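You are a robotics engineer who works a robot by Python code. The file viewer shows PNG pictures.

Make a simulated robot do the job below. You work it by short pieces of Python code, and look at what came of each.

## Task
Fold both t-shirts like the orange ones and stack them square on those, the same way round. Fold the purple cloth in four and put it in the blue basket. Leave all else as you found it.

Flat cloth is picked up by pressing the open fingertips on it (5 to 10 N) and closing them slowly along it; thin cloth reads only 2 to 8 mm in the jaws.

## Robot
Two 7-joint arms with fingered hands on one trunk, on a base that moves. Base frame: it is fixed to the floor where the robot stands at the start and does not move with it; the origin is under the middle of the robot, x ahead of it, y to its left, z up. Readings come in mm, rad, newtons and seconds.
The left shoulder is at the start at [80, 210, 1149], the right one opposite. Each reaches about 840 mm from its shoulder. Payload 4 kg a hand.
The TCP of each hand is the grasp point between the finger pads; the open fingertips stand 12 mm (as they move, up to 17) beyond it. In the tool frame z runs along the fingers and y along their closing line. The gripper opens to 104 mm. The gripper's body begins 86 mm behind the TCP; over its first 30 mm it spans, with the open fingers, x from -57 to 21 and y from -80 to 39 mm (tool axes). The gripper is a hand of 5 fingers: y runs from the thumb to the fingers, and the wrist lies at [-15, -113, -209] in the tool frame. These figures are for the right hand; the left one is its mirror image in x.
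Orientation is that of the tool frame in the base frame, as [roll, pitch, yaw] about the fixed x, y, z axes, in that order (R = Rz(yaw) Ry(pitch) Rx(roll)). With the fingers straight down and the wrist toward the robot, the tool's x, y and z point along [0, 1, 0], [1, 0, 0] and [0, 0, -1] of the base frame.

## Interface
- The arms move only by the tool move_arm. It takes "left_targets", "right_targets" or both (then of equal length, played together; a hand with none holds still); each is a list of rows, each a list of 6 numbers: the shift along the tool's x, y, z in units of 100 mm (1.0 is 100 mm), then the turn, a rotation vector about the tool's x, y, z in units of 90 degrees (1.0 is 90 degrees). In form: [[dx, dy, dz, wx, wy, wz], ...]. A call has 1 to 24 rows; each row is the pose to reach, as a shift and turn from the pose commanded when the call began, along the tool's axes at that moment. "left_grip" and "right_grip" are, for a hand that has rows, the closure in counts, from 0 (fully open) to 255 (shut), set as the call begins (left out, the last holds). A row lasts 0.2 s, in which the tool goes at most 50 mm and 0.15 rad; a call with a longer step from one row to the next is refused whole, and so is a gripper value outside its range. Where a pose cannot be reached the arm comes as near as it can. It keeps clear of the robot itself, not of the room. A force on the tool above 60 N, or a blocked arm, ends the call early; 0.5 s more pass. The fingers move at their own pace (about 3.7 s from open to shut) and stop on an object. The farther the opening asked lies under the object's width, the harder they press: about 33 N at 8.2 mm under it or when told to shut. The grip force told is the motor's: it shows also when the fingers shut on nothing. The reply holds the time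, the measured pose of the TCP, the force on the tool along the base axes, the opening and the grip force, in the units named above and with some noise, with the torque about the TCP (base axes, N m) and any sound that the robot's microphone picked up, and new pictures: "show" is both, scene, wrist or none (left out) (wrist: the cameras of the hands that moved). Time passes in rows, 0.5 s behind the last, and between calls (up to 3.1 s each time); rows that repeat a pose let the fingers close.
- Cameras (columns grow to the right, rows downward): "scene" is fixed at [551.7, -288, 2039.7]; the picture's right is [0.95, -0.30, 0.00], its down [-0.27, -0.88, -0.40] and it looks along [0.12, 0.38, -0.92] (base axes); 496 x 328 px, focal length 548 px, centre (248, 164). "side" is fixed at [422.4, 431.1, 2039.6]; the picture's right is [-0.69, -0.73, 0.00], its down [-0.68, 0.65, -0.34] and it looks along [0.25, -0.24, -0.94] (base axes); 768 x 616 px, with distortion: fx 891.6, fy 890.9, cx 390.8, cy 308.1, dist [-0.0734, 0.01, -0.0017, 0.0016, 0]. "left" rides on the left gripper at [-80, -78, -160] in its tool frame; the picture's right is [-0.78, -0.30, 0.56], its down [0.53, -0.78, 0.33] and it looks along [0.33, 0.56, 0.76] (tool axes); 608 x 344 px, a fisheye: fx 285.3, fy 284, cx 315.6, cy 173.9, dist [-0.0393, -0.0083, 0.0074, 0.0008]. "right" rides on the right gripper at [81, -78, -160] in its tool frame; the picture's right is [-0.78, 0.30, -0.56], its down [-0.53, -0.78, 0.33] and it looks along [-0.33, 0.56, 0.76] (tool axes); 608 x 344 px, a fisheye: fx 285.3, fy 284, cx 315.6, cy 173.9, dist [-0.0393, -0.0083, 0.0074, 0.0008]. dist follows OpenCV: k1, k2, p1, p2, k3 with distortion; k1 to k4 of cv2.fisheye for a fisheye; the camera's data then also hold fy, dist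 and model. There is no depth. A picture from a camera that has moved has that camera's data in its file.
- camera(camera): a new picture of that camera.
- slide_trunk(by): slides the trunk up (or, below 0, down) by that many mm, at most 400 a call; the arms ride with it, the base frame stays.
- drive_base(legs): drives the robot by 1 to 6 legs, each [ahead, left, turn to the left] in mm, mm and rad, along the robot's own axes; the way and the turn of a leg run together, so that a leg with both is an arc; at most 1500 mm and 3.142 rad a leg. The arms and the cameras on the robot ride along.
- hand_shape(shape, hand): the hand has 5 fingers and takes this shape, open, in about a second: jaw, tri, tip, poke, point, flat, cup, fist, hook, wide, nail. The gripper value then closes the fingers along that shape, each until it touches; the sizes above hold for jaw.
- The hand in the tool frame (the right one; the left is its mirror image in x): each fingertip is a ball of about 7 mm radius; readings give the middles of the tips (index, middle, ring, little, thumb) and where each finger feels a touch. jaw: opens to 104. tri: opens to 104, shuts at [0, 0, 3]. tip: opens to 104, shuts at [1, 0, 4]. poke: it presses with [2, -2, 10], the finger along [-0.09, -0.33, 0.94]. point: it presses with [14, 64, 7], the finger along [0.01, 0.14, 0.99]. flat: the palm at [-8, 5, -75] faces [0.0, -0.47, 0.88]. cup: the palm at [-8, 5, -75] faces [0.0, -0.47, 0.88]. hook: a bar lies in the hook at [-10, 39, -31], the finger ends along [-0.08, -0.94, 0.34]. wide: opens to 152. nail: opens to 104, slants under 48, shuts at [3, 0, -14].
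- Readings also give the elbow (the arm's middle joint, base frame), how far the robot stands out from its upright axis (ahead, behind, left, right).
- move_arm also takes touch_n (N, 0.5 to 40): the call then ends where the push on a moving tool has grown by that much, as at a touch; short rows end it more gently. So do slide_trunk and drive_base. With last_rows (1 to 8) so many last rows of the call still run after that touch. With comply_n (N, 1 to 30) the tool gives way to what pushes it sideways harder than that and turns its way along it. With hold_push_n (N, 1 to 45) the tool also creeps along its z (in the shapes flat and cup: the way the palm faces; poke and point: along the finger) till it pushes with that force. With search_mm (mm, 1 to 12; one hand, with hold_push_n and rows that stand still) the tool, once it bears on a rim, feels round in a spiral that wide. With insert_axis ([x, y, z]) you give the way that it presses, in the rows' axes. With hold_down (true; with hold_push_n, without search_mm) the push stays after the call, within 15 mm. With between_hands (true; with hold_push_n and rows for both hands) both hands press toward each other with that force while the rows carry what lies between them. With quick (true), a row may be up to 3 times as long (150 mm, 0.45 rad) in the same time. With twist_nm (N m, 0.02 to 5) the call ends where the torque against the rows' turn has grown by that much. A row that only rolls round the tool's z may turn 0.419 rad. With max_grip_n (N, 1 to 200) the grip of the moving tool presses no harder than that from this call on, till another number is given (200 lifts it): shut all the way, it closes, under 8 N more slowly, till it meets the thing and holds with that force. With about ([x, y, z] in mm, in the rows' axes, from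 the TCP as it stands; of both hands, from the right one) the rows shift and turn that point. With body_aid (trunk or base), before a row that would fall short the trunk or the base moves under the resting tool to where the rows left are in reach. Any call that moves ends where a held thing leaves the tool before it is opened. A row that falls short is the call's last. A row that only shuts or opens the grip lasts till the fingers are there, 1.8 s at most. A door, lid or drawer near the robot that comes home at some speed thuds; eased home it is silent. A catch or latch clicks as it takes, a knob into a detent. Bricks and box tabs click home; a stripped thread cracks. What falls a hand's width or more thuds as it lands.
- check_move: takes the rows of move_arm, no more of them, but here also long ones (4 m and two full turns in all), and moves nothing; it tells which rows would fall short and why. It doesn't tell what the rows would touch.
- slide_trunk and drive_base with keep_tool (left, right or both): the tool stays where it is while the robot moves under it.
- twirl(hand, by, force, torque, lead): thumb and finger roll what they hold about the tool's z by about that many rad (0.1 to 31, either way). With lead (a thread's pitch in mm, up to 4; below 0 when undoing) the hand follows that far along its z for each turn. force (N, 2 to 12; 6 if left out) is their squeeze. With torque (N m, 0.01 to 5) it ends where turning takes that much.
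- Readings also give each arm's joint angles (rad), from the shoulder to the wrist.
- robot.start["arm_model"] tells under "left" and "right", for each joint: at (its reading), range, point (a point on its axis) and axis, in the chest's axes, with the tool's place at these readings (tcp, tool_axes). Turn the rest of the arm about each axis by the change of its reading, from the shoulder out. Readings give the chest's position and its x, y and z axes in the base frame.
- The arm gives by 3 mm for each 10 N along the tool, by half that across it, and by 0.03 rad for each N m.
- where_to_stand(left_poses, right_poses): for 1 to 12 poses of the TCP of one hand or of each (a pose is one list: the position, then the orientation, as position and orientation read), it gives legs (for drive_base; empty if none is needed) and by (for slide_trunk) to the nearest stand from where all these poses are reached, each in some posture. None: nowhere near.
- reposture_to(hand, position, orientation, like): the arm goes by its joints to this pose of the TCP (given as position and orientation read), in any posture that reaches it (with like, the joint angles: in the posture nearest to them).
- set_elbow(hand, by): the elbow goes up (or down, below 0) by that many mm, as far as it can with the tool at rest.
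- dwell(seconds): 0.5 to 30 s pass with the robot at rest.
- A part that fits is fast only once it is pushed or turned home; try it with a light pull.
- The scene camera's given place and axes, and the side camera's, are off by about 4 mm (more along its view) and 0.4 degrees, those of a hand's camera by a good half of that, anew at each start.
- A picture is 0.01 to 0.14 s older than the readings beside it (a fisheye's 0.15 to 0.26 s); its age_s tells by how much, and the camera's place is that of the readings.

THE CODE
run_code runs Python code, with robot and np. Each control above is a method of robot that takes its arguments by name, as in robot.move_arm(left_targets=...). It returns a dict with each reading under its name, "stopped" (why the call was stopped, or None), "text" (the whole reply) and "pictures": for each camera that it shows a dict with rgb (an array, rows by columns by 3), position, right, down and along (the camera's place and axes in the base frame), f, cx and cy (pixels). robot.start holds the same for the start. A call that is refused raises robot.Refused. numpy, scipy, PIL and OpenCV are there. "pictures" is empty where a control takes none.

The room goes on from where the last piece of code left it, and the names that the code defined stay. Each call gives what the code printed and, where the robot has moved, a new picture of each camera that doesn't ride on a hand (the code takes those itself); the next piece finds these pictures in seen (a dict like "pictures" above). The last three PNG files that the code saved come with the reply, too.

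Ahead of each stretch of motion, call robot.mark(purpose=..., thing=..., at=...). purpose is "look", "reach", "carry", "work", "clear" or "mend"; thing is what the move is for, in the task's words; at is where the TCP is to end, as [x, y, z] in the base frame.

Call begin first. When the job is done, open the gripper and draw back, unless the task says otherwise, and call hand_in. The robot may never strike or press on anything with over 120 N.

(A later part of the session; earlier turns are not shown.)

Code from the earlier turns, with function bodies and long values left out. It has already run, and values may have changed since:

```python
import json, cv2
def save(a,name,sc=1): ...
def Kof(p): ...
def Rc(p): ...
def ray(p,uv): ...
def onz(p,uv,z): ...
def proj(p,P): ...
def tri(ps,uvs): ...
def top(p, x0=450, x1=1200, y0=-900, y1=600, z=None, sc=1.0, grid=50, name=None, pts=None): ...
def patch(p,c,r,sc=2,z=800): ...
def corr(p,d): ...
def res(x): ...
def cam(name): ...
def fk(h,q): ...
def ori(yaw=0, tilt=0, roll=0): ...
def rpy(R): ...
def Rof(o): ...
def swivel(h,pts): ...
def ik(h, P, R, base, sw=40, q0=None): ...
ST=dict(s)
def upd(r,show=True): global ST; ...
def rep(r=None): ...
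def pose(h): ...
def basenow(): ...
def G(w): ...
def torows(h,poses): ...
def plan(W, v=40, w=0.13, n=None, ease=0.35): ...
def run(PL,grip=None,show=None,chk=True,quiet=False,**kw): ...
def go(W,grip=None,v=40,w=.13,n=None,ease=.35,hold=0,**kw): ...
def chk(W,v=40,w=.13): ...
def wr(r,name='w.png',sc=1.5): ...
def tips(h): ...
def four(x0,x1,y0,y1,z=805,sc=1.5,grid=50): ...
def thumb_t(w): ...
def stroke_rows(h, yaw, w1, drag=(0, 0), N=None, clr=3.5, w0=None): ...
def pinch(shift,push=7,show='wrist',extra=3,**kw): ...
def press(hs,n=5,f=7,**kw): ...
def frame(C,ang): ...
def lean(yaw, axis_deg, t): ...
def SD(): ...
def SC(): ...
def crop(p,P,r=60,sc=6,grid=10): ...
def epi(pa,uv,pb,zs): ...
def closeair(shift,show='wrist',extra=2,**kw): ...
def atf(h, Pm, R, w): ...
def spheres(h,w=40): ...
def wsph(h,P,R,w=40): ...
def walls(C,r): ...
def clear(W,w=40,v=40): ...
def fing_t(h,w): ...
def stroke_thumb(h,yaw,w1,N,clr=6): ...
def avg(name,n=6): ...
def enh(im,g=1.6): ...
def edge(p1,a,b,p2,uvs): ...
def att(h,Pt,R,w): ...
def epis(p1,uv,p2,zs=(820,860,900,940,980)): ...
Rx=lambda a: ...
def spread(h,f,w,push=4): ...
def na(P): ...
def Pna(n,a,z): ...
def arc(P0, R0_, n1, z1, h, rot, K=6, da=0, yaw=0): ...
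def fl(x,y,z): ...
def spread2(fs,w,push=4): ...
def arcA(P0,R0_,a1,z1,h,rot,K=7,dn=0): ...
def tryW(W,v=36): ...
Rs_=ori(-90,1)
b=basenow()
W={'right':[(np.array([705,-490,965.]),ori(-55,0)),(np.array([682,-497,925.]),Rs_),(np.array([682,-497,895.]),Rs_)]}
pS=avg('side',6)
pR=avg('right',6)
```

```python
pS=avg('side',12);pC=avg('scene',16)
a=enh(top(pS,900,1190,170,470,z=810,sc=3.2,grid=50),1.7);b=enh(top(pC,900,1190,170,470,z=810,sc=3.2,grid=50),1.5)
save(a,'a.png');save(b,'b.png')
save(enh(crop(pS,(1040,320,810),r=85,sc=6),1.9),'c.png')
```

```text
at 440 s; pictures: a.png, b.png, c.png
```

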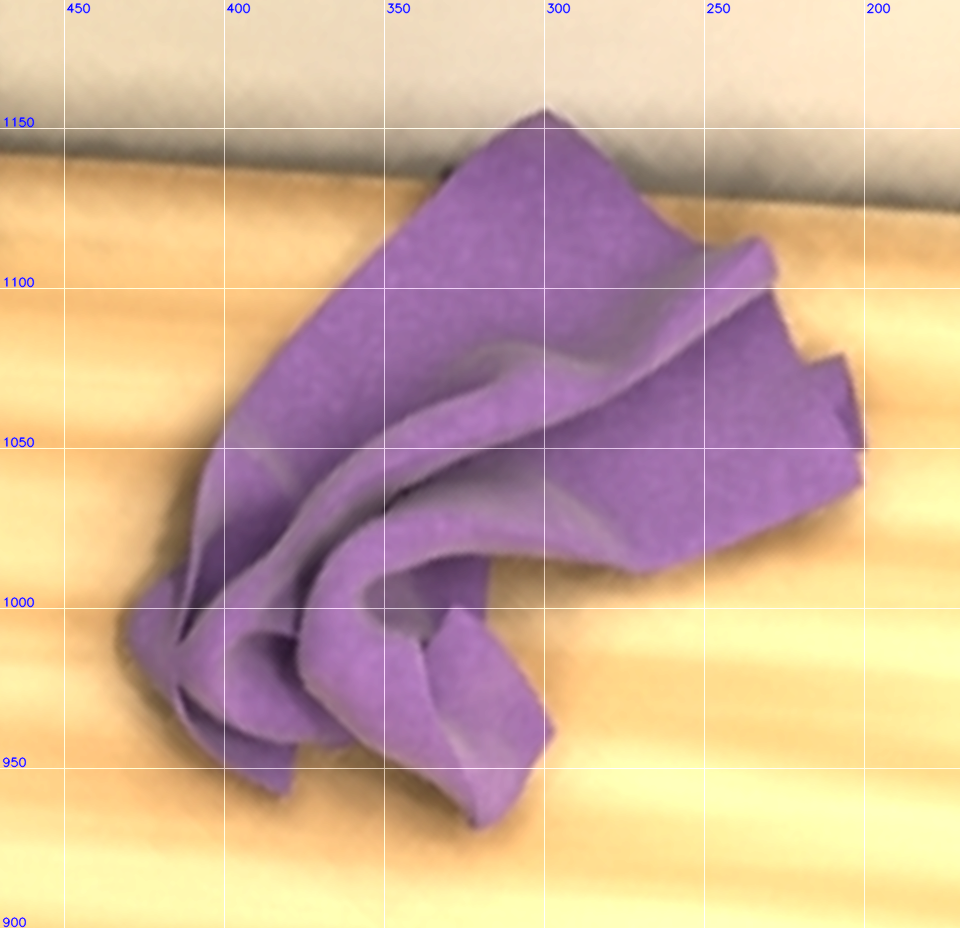

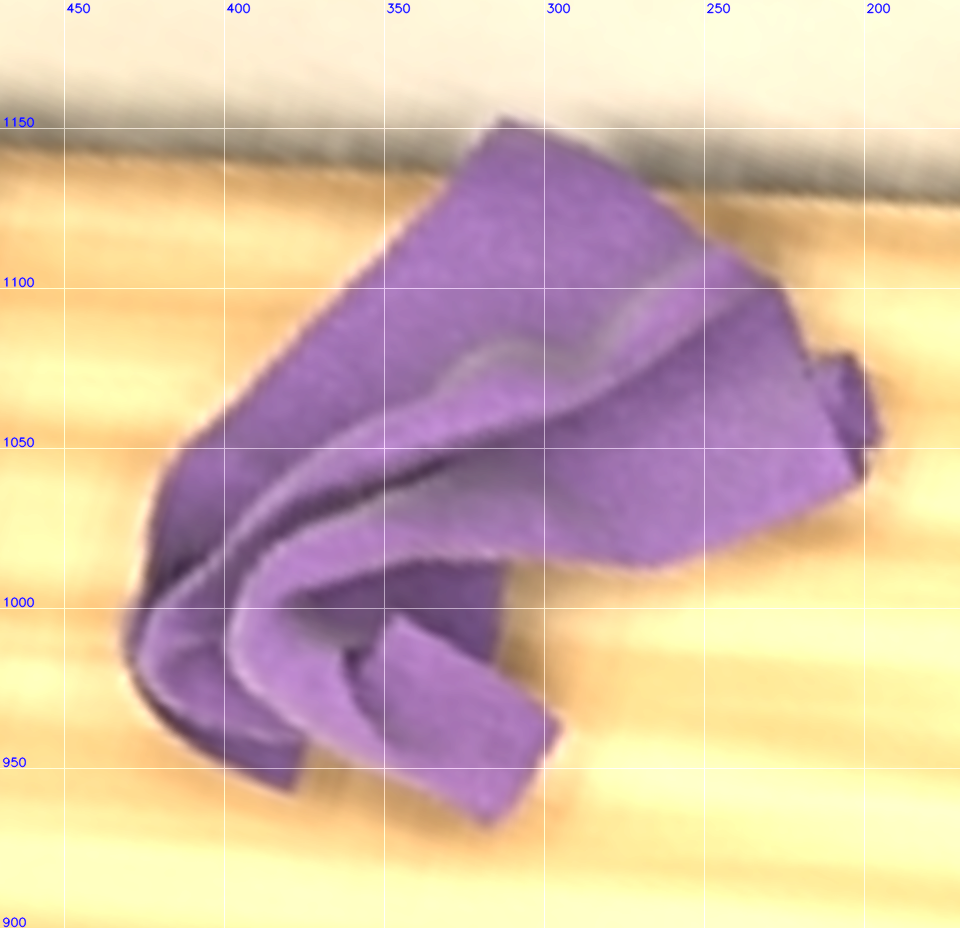

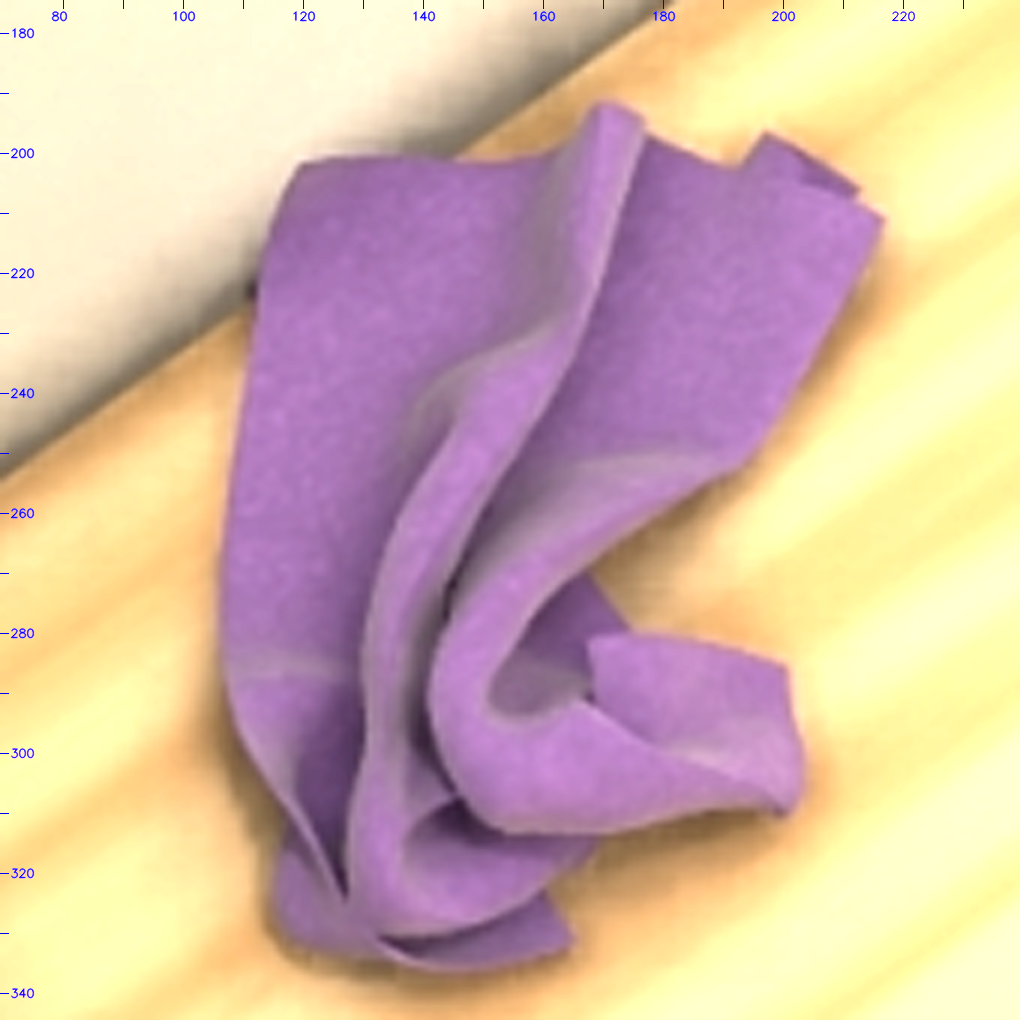

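```python
robot.mark(purpose='clear',thing='stack of t-shirts',at=[650,-260,1020])
W={'right':[(np.array([650,-470,1000.]),ori(-65,5)),(np.array([650,-260,1020.]),ori(0,10))],'left':[(np.array([540,170,995.]),ori(-22,5)),(np.array([620,150,1000.]),ori(-12,10))]}
r=go(W,grip={'right':36,'left':34},v=40)
robot.mark(purpose='reach',thing='purple cloth',at=[925,320,900])
if ST['left_elbow'][1]+125<470:
    upd(robot.drive_base(legs=[[212,125,0]]))
```

```text
t 443.0 stopped None base [68.2, -88.3, 0.003] chest [71.3, -87.9, 1177.3]
  l [619.8, 149.7, 1000.3] F [-1.7, 1.8, 0.1] w 33.5 g 0.1 el [285.0, 308.0, 985.0] q [0.86, 0.92, -0.87, 1.82, 0.74, -1.47, 0.2]
  r [648.8, -259.7, 1021.1] F [-0.3, -0.1, -0.7] w 34.2 g 0.0 el [348.0, -379.0, 967.0] q [0.34, 0.85, -0.53, 1.77, 0.24, -1.68, 0.35]
   {"left joints allow a turn about the tool's z of": [3.142, -1.047], "right joints allow a turn about the tool's z of": [2.967, -3.316], 'stops so far': 1}
t 445.5 stopped None base [281.4, 39.9, 0.001] chest [284.7, 38.9, 1177.3]
  l [833.7, 275.4, 1000.3] F [-1.4, -0.1, 1.2] w 33.5 g 0.1 el [499.0, 434.0, 985.0] q [0.87, 0.92, -0.87, 1.82, 0.74, -1.47, 0.19]
  r [862.0, -134.7, 1021.3] F [-1.4, 0.2, 1.4] w 34.2 g 0.0 el [561.0, -254.0, 967.0] q [0.35, 0.85, -0.53, 1.77, 0.25, -1.68, 0.34]
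   {'stops so far': 1}
at 445 s; pictures: scene, side
```

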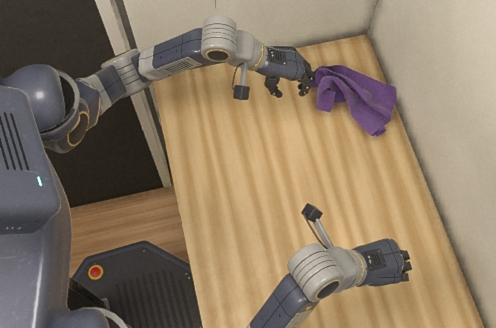

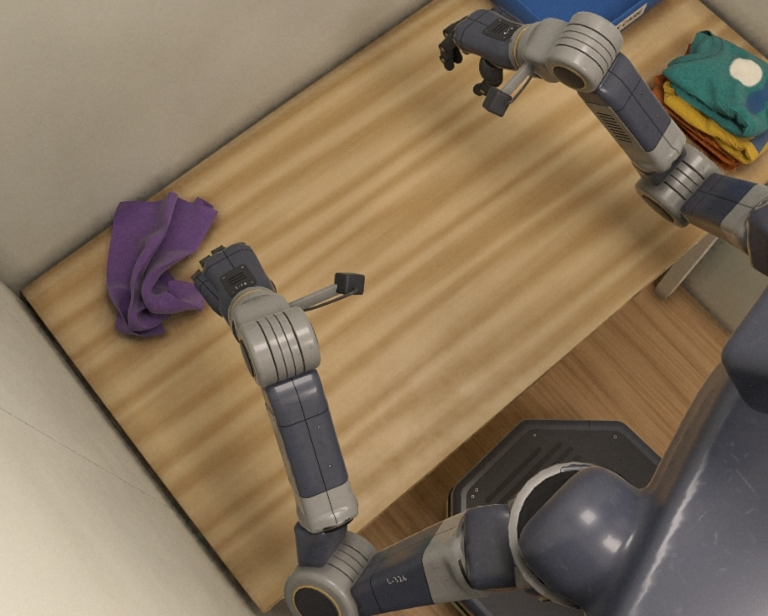

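```python
W={'left':[(np.array([905,360,905.]),ori(12,12))],'right':[(np.array([945,85,885.]),ori(40,15))]}
clear(W,34)
r=go(W,v=36)
pL=avg('left',8);pR=avg('right',8)
save(enh(pL['rgb'],1.5),'a.png',2.2);save(enh(pR['rgb'],1.5),'b.png',2.2)
```

```text
hand-hand [215, 199, 184, 169, 157, 147, 140] walls b/l/r [129. 107. 462.]
t 447.6 stopped None base [281.4, 39.9, 0.001] chest [285.0, 39.1, 1177.5]
  l [904.4, 360.1, 905.0] F [-1.7, 1.3, 0.6] w 33.5 g 0.0 el [485.0, 409.0, 955.0] q [0.84, 0.78, -0.92, 1.52, 0.32, -1.18, 0.41]
  r [944.6, 85.2, 884.9] F [-1.6, 0.0, -0.4] w 34.2 g 0.1 el [582.0, -186.0, 973.0] q [0.02, 0.88, -0.62, 1.06, 0.63, -0.9, -0.2]
   {"left joints allow a turn about the tool's z of": [2.269, -2.443], "right joints allow a turn about the tool's z of": [1.92, -1.047], 'stops so far': 1}
at 448 s; pictures: scene, side, a.png, b.png
```

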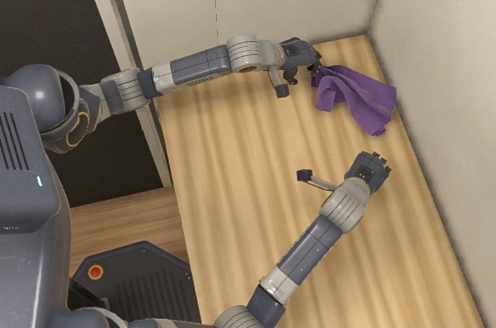

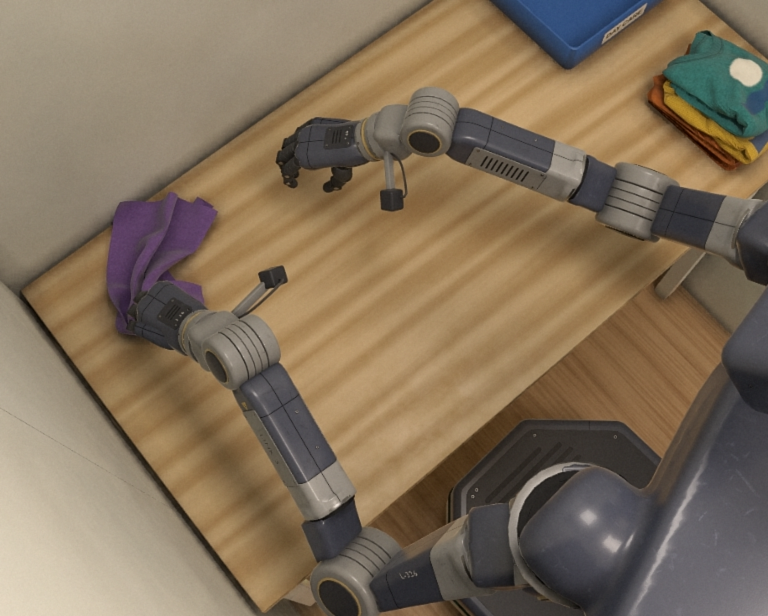

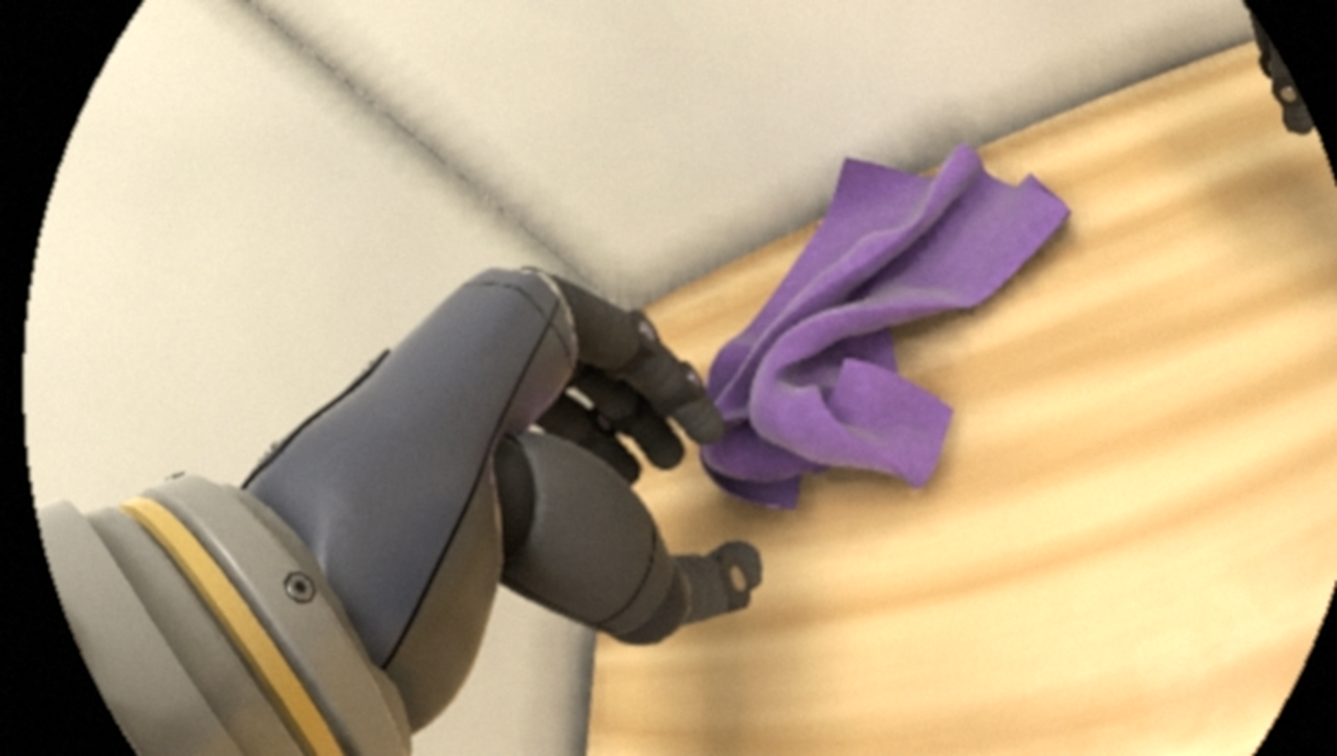

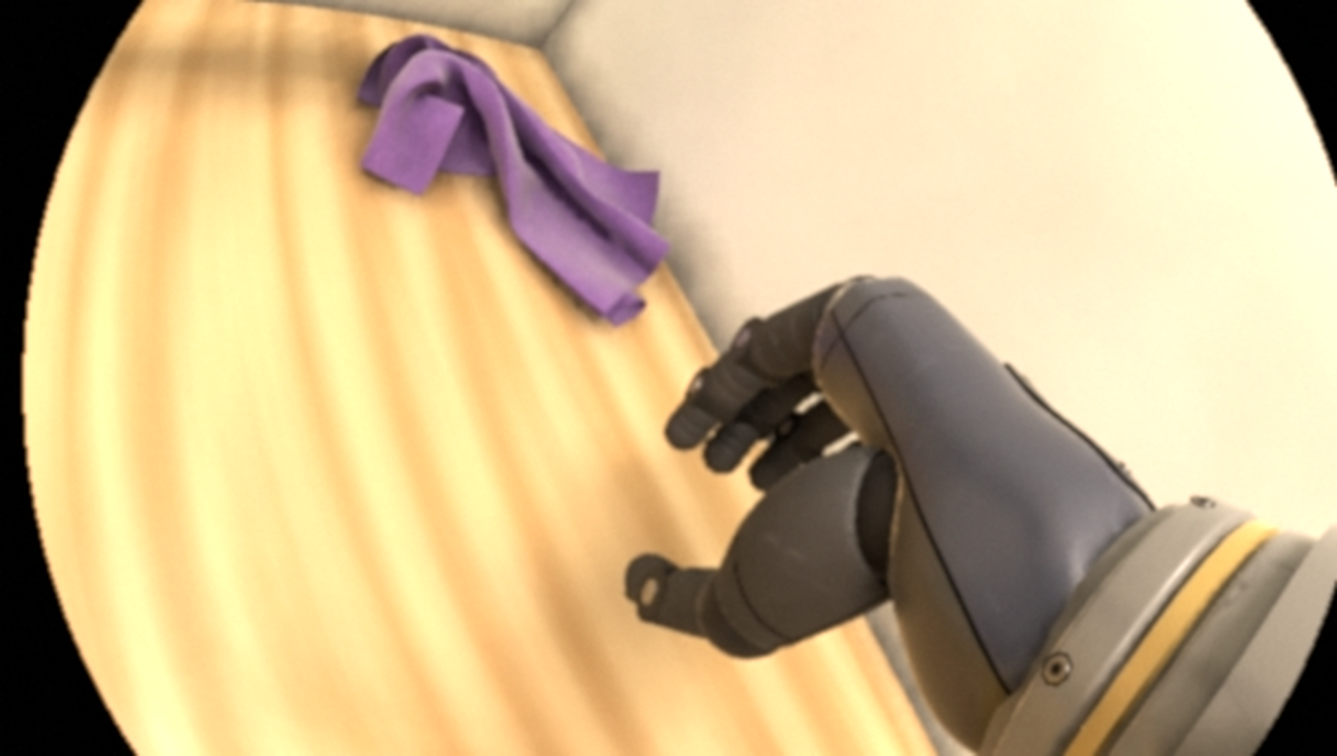

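```python
pL=avg('left',16);pR=avg('right',16)
def sharp(im,g=1.5,s=5,k=0.9):
    f=im.astype(np.float32);b=cv2.GaussianBlur(f,(0,0),s);return np.clip((f+k*(f-b))*g,0,255).astype(np.uint8)
save(sharp(crop(pL,(1010,300,815),r=92,sc=6),1.6),'a.png');save(sharp(crop(pR,(1020,285,815),r=80,sc=7),1.6),'b.png');print(pL['position'],pR['position'])
```

```text
[ 812.3  258.5 1045.5] [ 802.4   72.8 1018.3]
at 448 s; pictures: a.png, b.png
```

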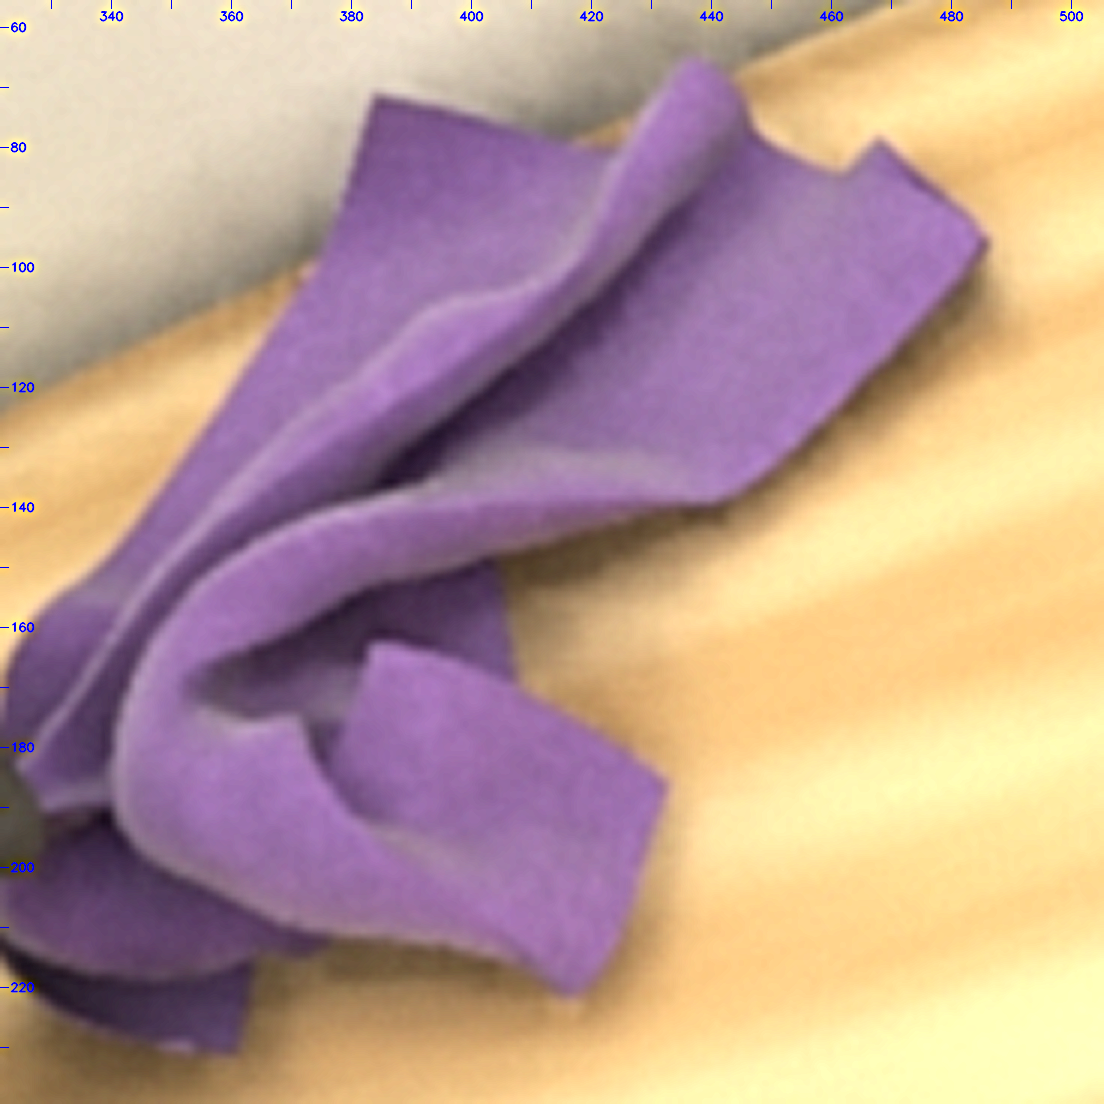

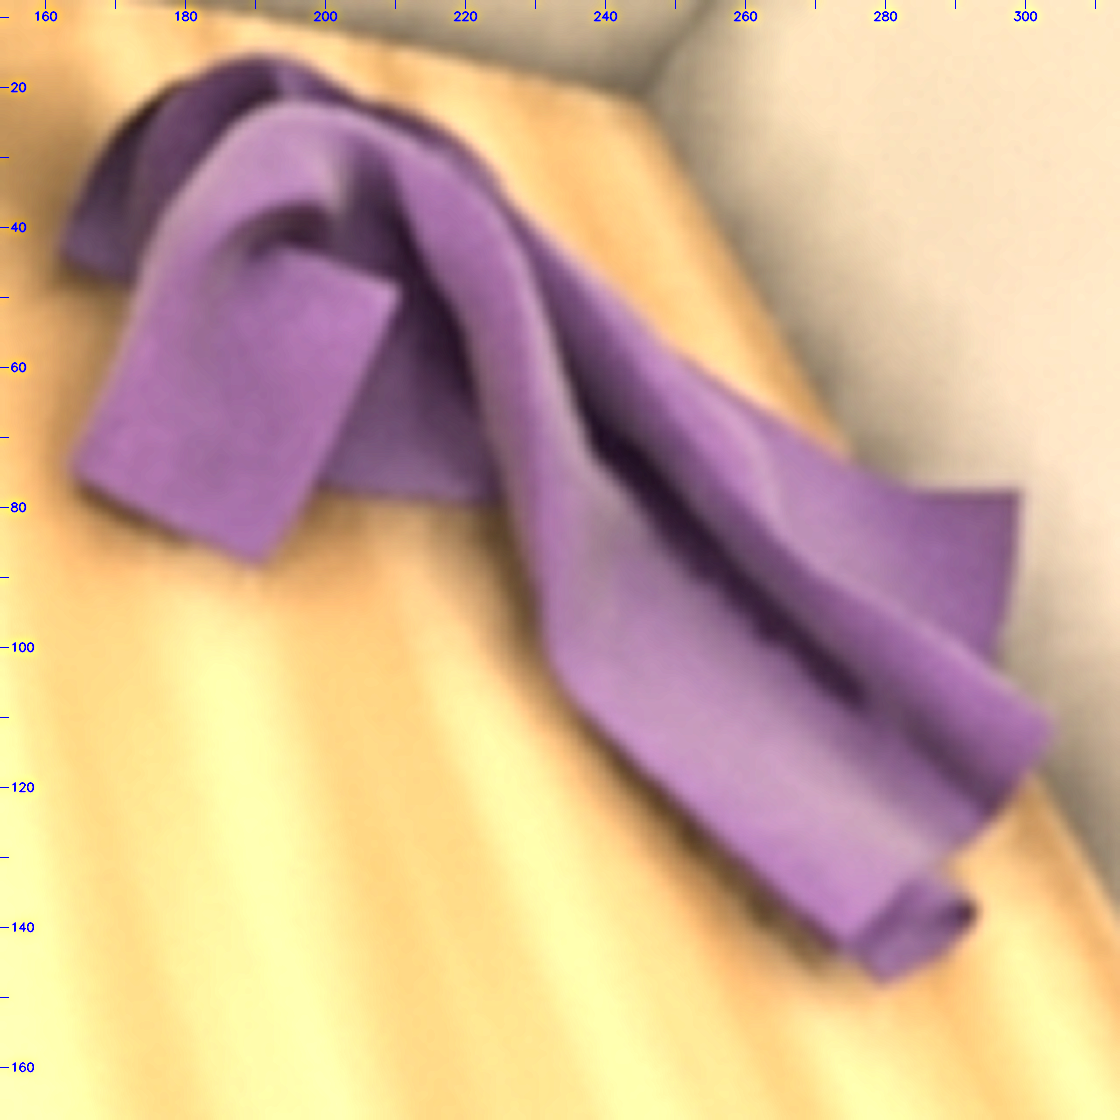

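```python
pS=avg('side',8)
F_={'A':((384,71),(299.5,77.5),(119.5,201.5)),'B':((486,96),(275.5,143),(216.5,211)),'C':((468,79),(293,138),(197,196.5)),'D':((433,186.5),(191,88.5),(200.5,285.5)),'E':((417,222),(163.5,75.5),(201,310.5)),'G':((383.5,163),(210.5,49),(167.5,281)),'F':((361,231),(162,44),(165,331.5)),'K':((443,139),(233,104),(193,252.5))}
for k,(a,b,c) in F_.items():
    X,e=tri([pL,pR,pS],[a,b,c]);print(k,X.round(0),np.round(e,1))
# basket from earlier right-camera views is measured later
```

```text
A [1143.  301.  832.] [1.  0.6 0.6]
B [1041.  200.  810.] [0.4 1.3 1.6]
C [1081.  206.  807.] [0.8 0.4 0.6]
D [965. 296. 803.] [0.5 0.  0.5]
E [934. 320. 802.] [0.6 0.1 0.5]
G [988. 330. 840.] [0.8 0.2 0.7]
F [943. 380. 807.] [0.8 0.4 0.4]
K [1015.  269.  803.] [1.1 0.8 1.8]
at 448 s; pictures: none, as the robot has not moved
```

```python
Rd=ori(62,0)
Pd=atf('left',(964,329,0),Rd,32)[0];Pd[2]=817
print(Pd,(Pd+np.array([[-6,23,4],[11,23,4],[28,23,0],[0,-24,3]])@Rd.T).round(0))
W={'left':[(np.array([925,320,895.]),ori(45,4)),(Pd+[0,0,55],Rd)],'right':[(np.array([900,20,915.]),ori(35,15)),(np.array([850,-40,950.]),ori(30,15))]}
clear(W,32);chk({'left':W['left']+[(Pd,Rd)]})
robot.mark(purpose='reach',thing='corner of the purple cloth',at=Pd.tolist())
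r=go(W,grip={'left':32},v=30)
pL=avg('left',6)
save(enh(top(pL,900,1040,250,400,z=804,sc=6,grid=20,pts=tips('left')),1.7),'a.png');save(sharp(crop(pL,(965,315,815),r=70,sc=7),1.7),'b.png')
```

```text
[962.915 303.528 817.   ] [[979. 321. 813.]
 [964. 329. 813.]
 [949. 337. 817.]
 [952. 282. 814.]]
hand-hand [132, 130, 139, 136, 143, 159, 169, 179] walls b/l/r [119. 112. 464.]
9 every row is in reach
left fingertips at the last pose, as now bent (base frame): [[980.0, 322.0, 813.0], [965.0, 330.0, 813.0], [950.0, 338.0, 817.0], [939.0, 347.0, 829.0], [951.0, 282.0, 814.0]]
t 450.3 stopped None base [281.4, 39.9, 0.001] chest [285.4, 38.5, 1176.7]
  l [963.5, 303.5, 871.9] F [-1.2, 1.5, 1.0] w 32.0 g 0.1 el [616.0, 308.0, 1028.0] q [0.18, 1.1, -0.72, 0.76, 0.0, -1.56, 1.34]
  r [851.1, -41.7, 949.6] F [-1.2, 0.7, 0.4] w 34.2 g 0.0 el [513.0, -241.0, 927.0] q [0.36, 0.64, -0.61, 1.73, 0.52, -1.32, -0.08]
   {"left joints allow a turn about the tool's z of": [2.094, -0.524], "right joints allow a turn about the tool's z of": [3.491, -2.967], 'stops so far': 1}
at 450 s; pictures: scene, side, a.png, b.png
```

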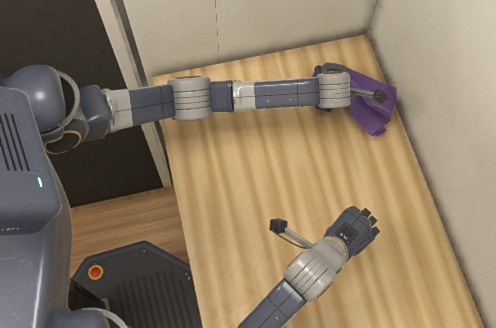

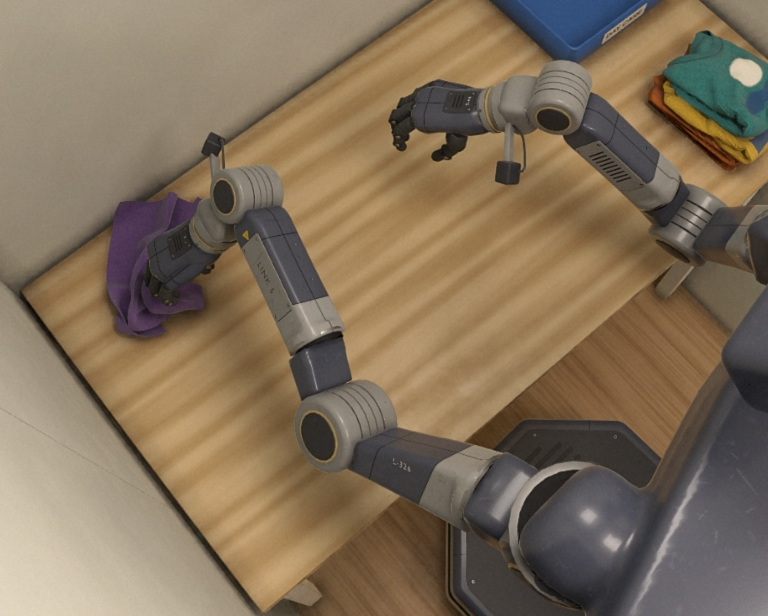

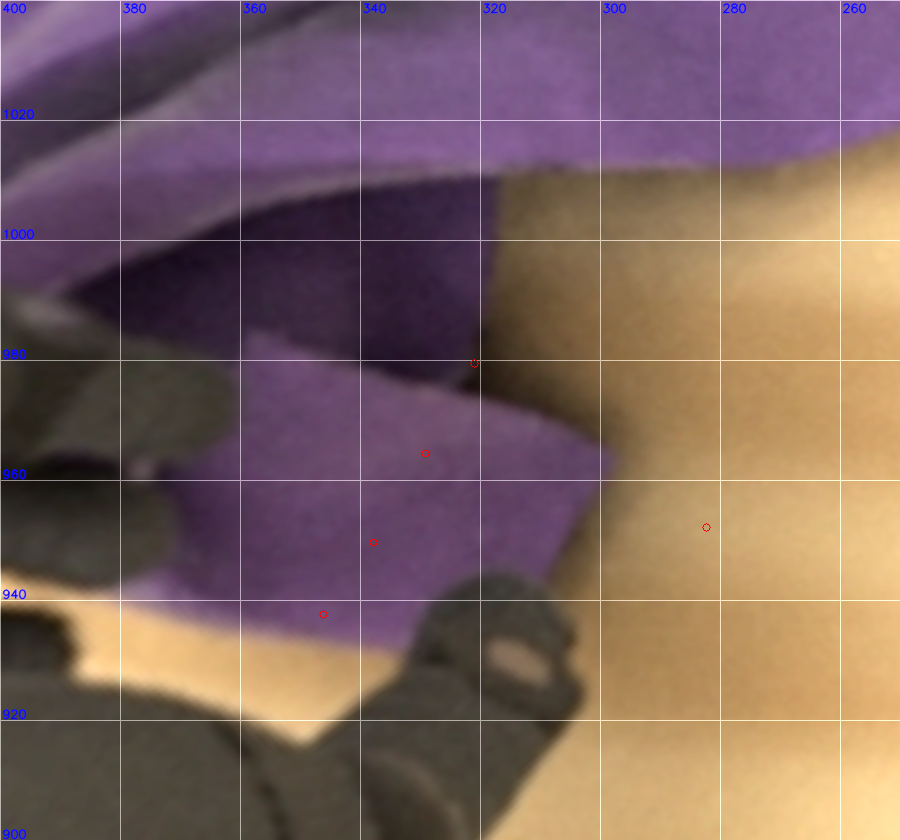

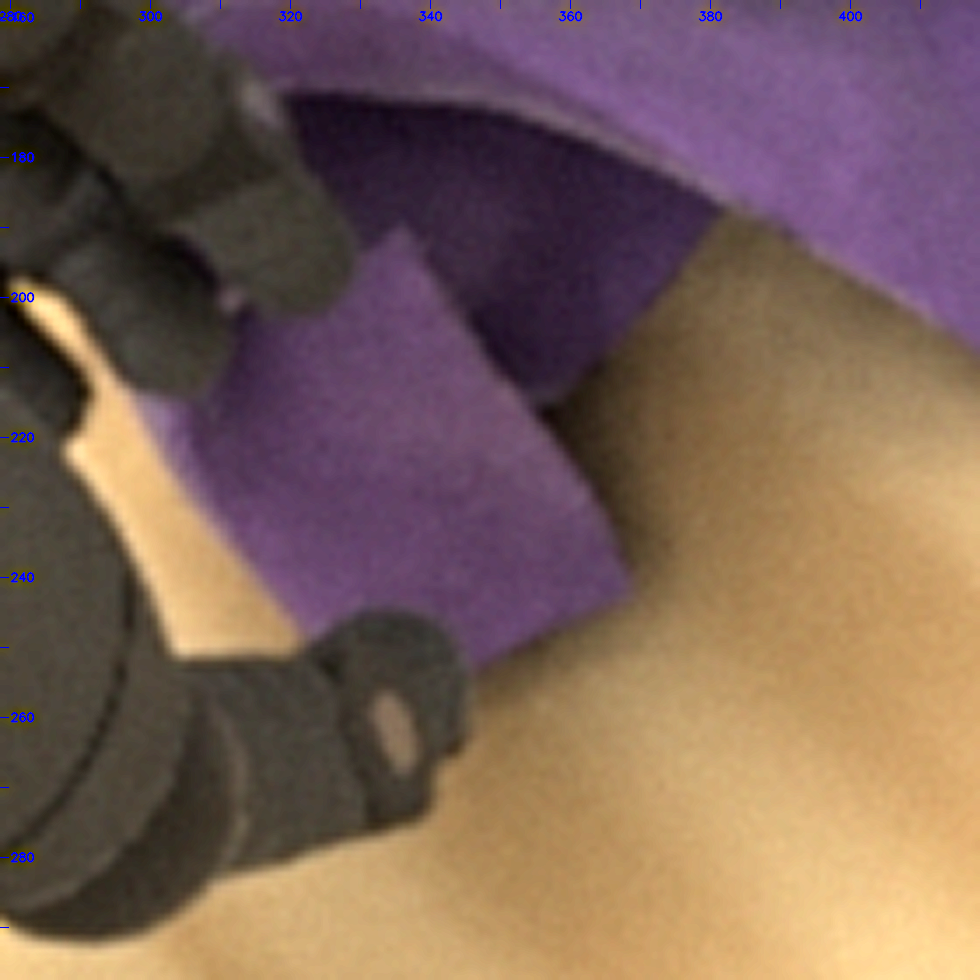

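```python
pL2=pL
Gp,e=tri([pL2,pR,pS],[(336,190),(210.5,49),(167.5,281)]);print('G',Gp.round(0),e)
print('D',tri([pL2,pR,pS],[(369,242),(191,88.5),(200.5,285.5)]))
for nm,b,c in [('edge',(200,45),(168,288)),('edge2',(194,43),(170,293)),('wig',(201,37),(166,291)),('rim',(211,36),(151,290)),('rim2',(220,58),(158,277))]:
    X,e=tri([pR,pS],[b,c]);print(nm,X.round(0),np.round(e,1))
pR2=avg('right',8);save(sharp(crop(pR2,(975,330,825),r=40,sc=12),1.7),'a.png');save(sharp(crop(avg('scene',12),(975,330,825),r=30,sc=16),1.6),'b.png')
```

```text
G [987. 331. 841.] [1.1010873333362463, 0.9480734794391349, 0.3277595357149192]
D (array([964.309, 296.137, 803.846]), [1.0815195989162472, 0.9856567691746845, 0.17650645532193845])
edge [976. 337. 840.] [1.6 1.6]
edge2 [968. 340. 840.] [1.5 1.5]
wig [973. 342. 848.] [0.3 0.3]
rim [993. 356. 843.] [2. 2.]
rim2 [1011.  335.  824.] [1.5 1.5]
at 450 s; pictures: a.png, b.png
```

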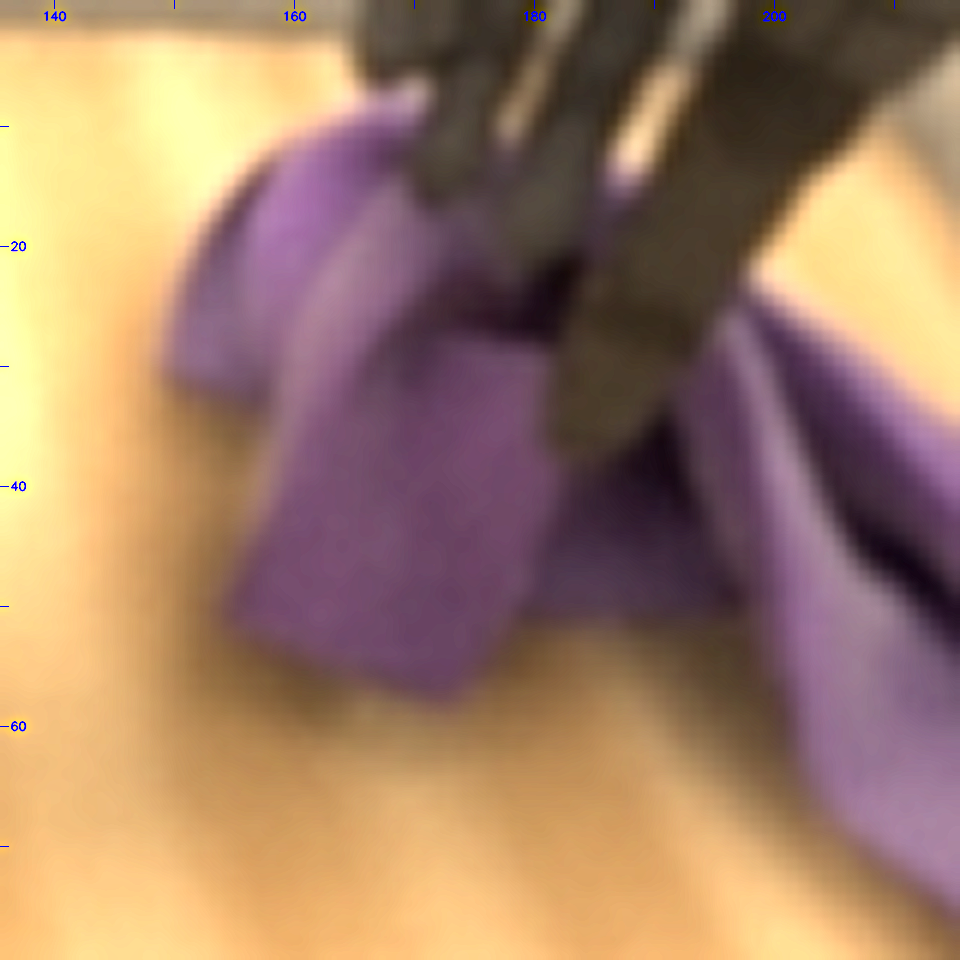

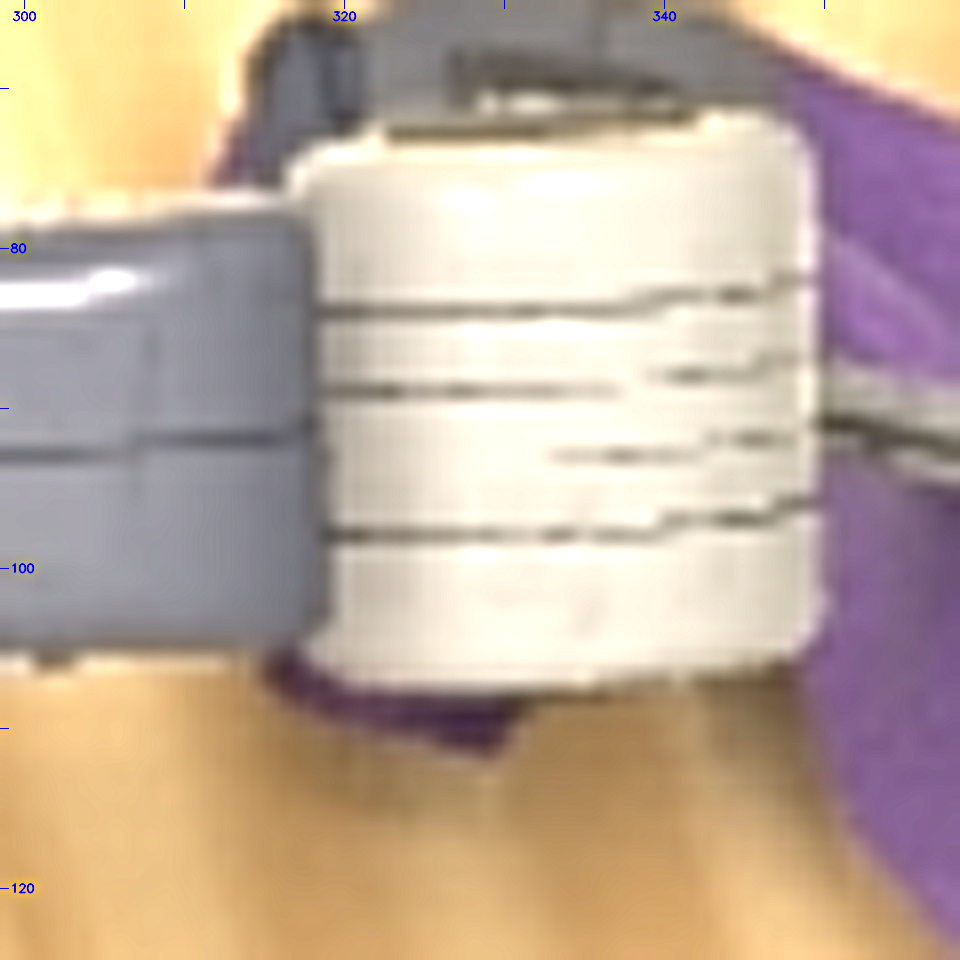

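```python
Rg=ori(18,-5,14)
Pg=np.array([1000,330,824.])-Rg@np.array([-6,23,4])
print(Pg,(Pg+np.array([[-6,23,4],[11,23,4],[28,23,0],[43,25,-12],[0,-24,3]])@Rg.T).round(0))
W={'left':[(Pg+[0,-2,42],Rg),(Pg+[0,0,18],Rg),(Pg,Rg)]}
robot.mark(purpose='reach',thing='corner of the purple cloth',at=Pg.tolist())
r=go(W,v=14)
save(sharp(crop(avg('left',6),(975,325,825),r=60,sc=8),1.9),'b.png');save(sharp(crop(avg('right',8),(975,330,825),r=40,sc=12),1.8),'a.png')
```

```text
[977.151 327.68  831.317] [[1000.  330.  824.]
 [ 995.  346.  828.]
 [ 991.  361.  836.]
 [ 991.  373.  851.]
 [ 954.  321.  831.]]
t 452.7 stopped None base [281.4, 39.9, 0.001] chest [285.4, 38.7, 1177.8]
  l [976.7, 327.9, 831.2] F [0.4, 1.2, 2.9] w 32.0 g 0.0 el [603.9, 336.0, 1023.0] q [0.29, 1.07, -0.8, 0.71, 0.21, -1.23, 0.5]
  r [851.2, -41.1, 949.4] F [-1.4, -0.1, 0.4] w 34.2 g 0.1 el [513.0, -241.0, 927.0] q [0.36, 0.64, -0.61, 1.73, 0.52, -1.32, -0.08]
   {"left joints allow a turn about the tool's z of": [1.047, -0.698], 'stops so far': 1}
at 453 s; pictures: scene, side, b.png, a.png
```

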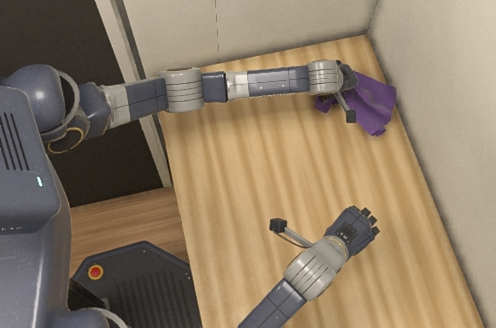

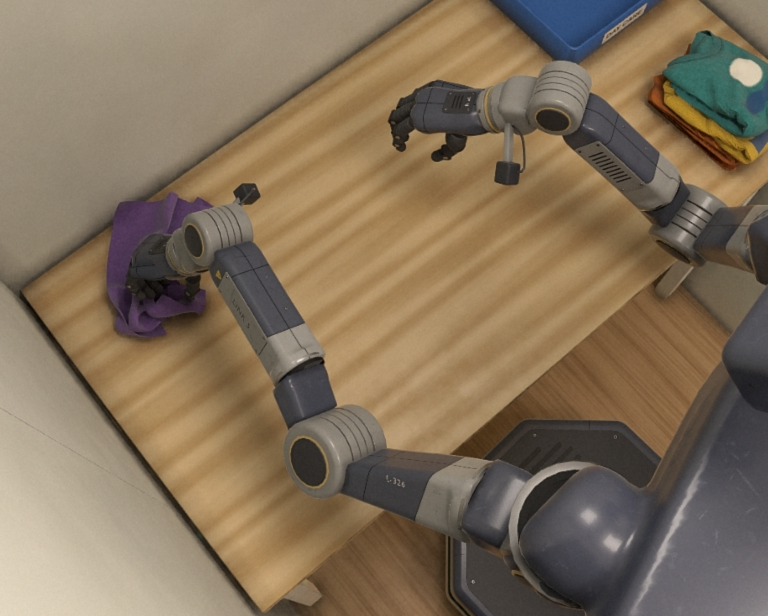

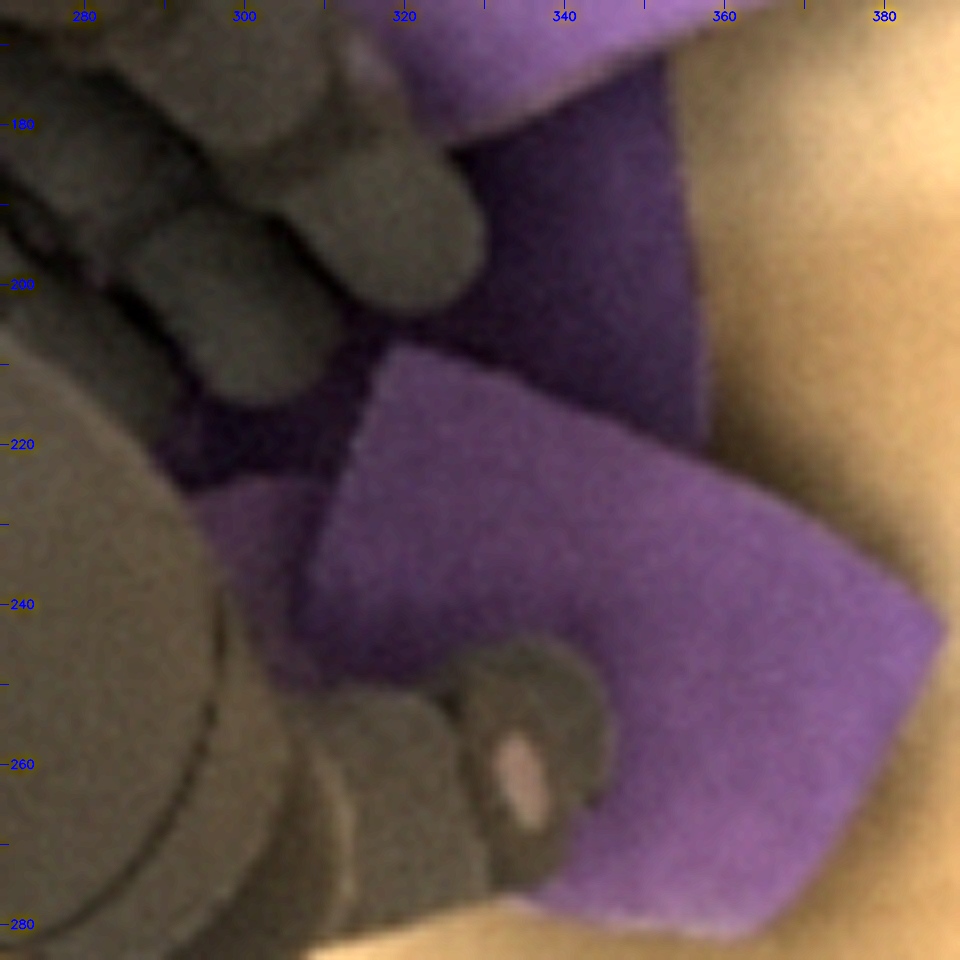

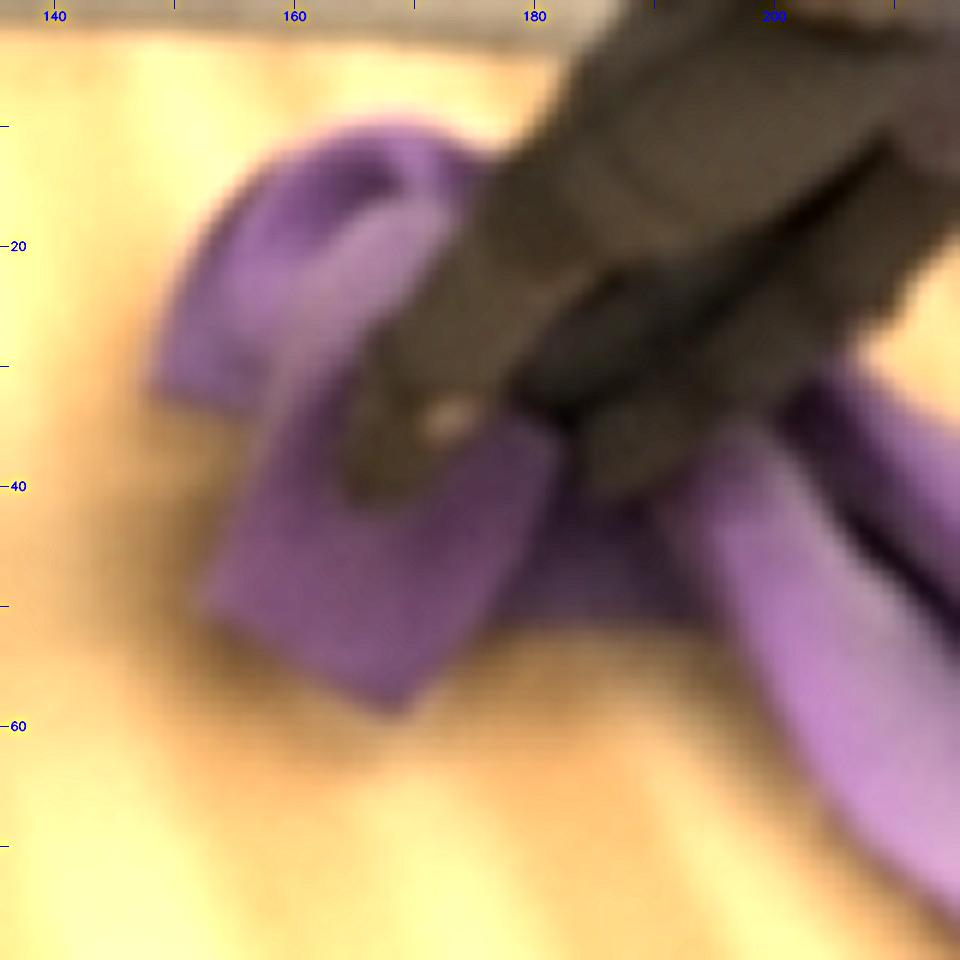

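```python
pL=avg('left',4);pR=avg('right',6)
print(tri([pL,pR],[(319,207.5),(182.8,36.5)]),tri([pL,pR],[(388,243),(169,59)]),tips('left').round(0))
```

```text
(array([990.288, 332.608, 825.405]), [0.03879036515809306, 0.03879036515798584]) (array([955.244, 295.59 , 804.019]), [0.9229891156365729, 0.9229891156367792]) [[999. 330. 823.]
 [995. 346. 828.]
 [991. 362. 836.]
 [991. 373. 851.]
 [953. 321. 830.]]
at 453 s; pictures: none, as the robot has not moved
```

```python
import inspect
L=avg('left',3);S=SD();C=SC()
save(enh(L['rgb'],0.7) if False else L['rgb'],'t1.png',2)
a=crop(S,[1000,300,820],r=110,sc=4);b=crop(C,[1000,300,820],r=74,sc=6)
save(a,'t2.png');save(b,'t3.png')
print(tips('left').round(0));print(pose('left')[0], ST['left_gripper_width'])
print([k for k in ST.keys()])
```

```text
[[999. 330. 823.]
 [995. 346. 828.]
 [991. 362. 836.]
 [991. 373. 851.]
 [953. 321. 830.]]
[976.7 327.9 831.2] 32.0
['stopped', 'text', 'time_s', 'left_position', 'left_orientation', 'left_contact_force', 'left_torque', 'left_gripper_width', 'left_grasp_force', 'left_shape', 'left_fingertips', 'left_joint angles', 'left_elbow', 'right_position', 'right_orientation', 'right_contact_force', 'right_torque', 'right_gripper_width', 'right_grasp_force', 'right_shape', 'right_fingertips', 'right_joint angles', 'right_elbow', 'trunk travel left (down, up)', 'robot x, y, heading', 'stands out', 'chest position', 'chest axes', 'pictures', 'arm_model', "left joints allow a turn about the tool's z of", "right joints allow a turn about the tool's z of", 'left_mean force', 'right_mean force', 'right_touch', 'stopped in row 8 (right hand)', 'right_still pressing with', 'stopped in row 10 (right hand)', 'the right forearm leant on something, up to 24 N', 'stops so far', 'right hand out of reach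, approached as far as the arm can', 'the right forearm leant on something, up to 6 N']
at 453 s; pictures: t1.png, t2.png, t3.png
```

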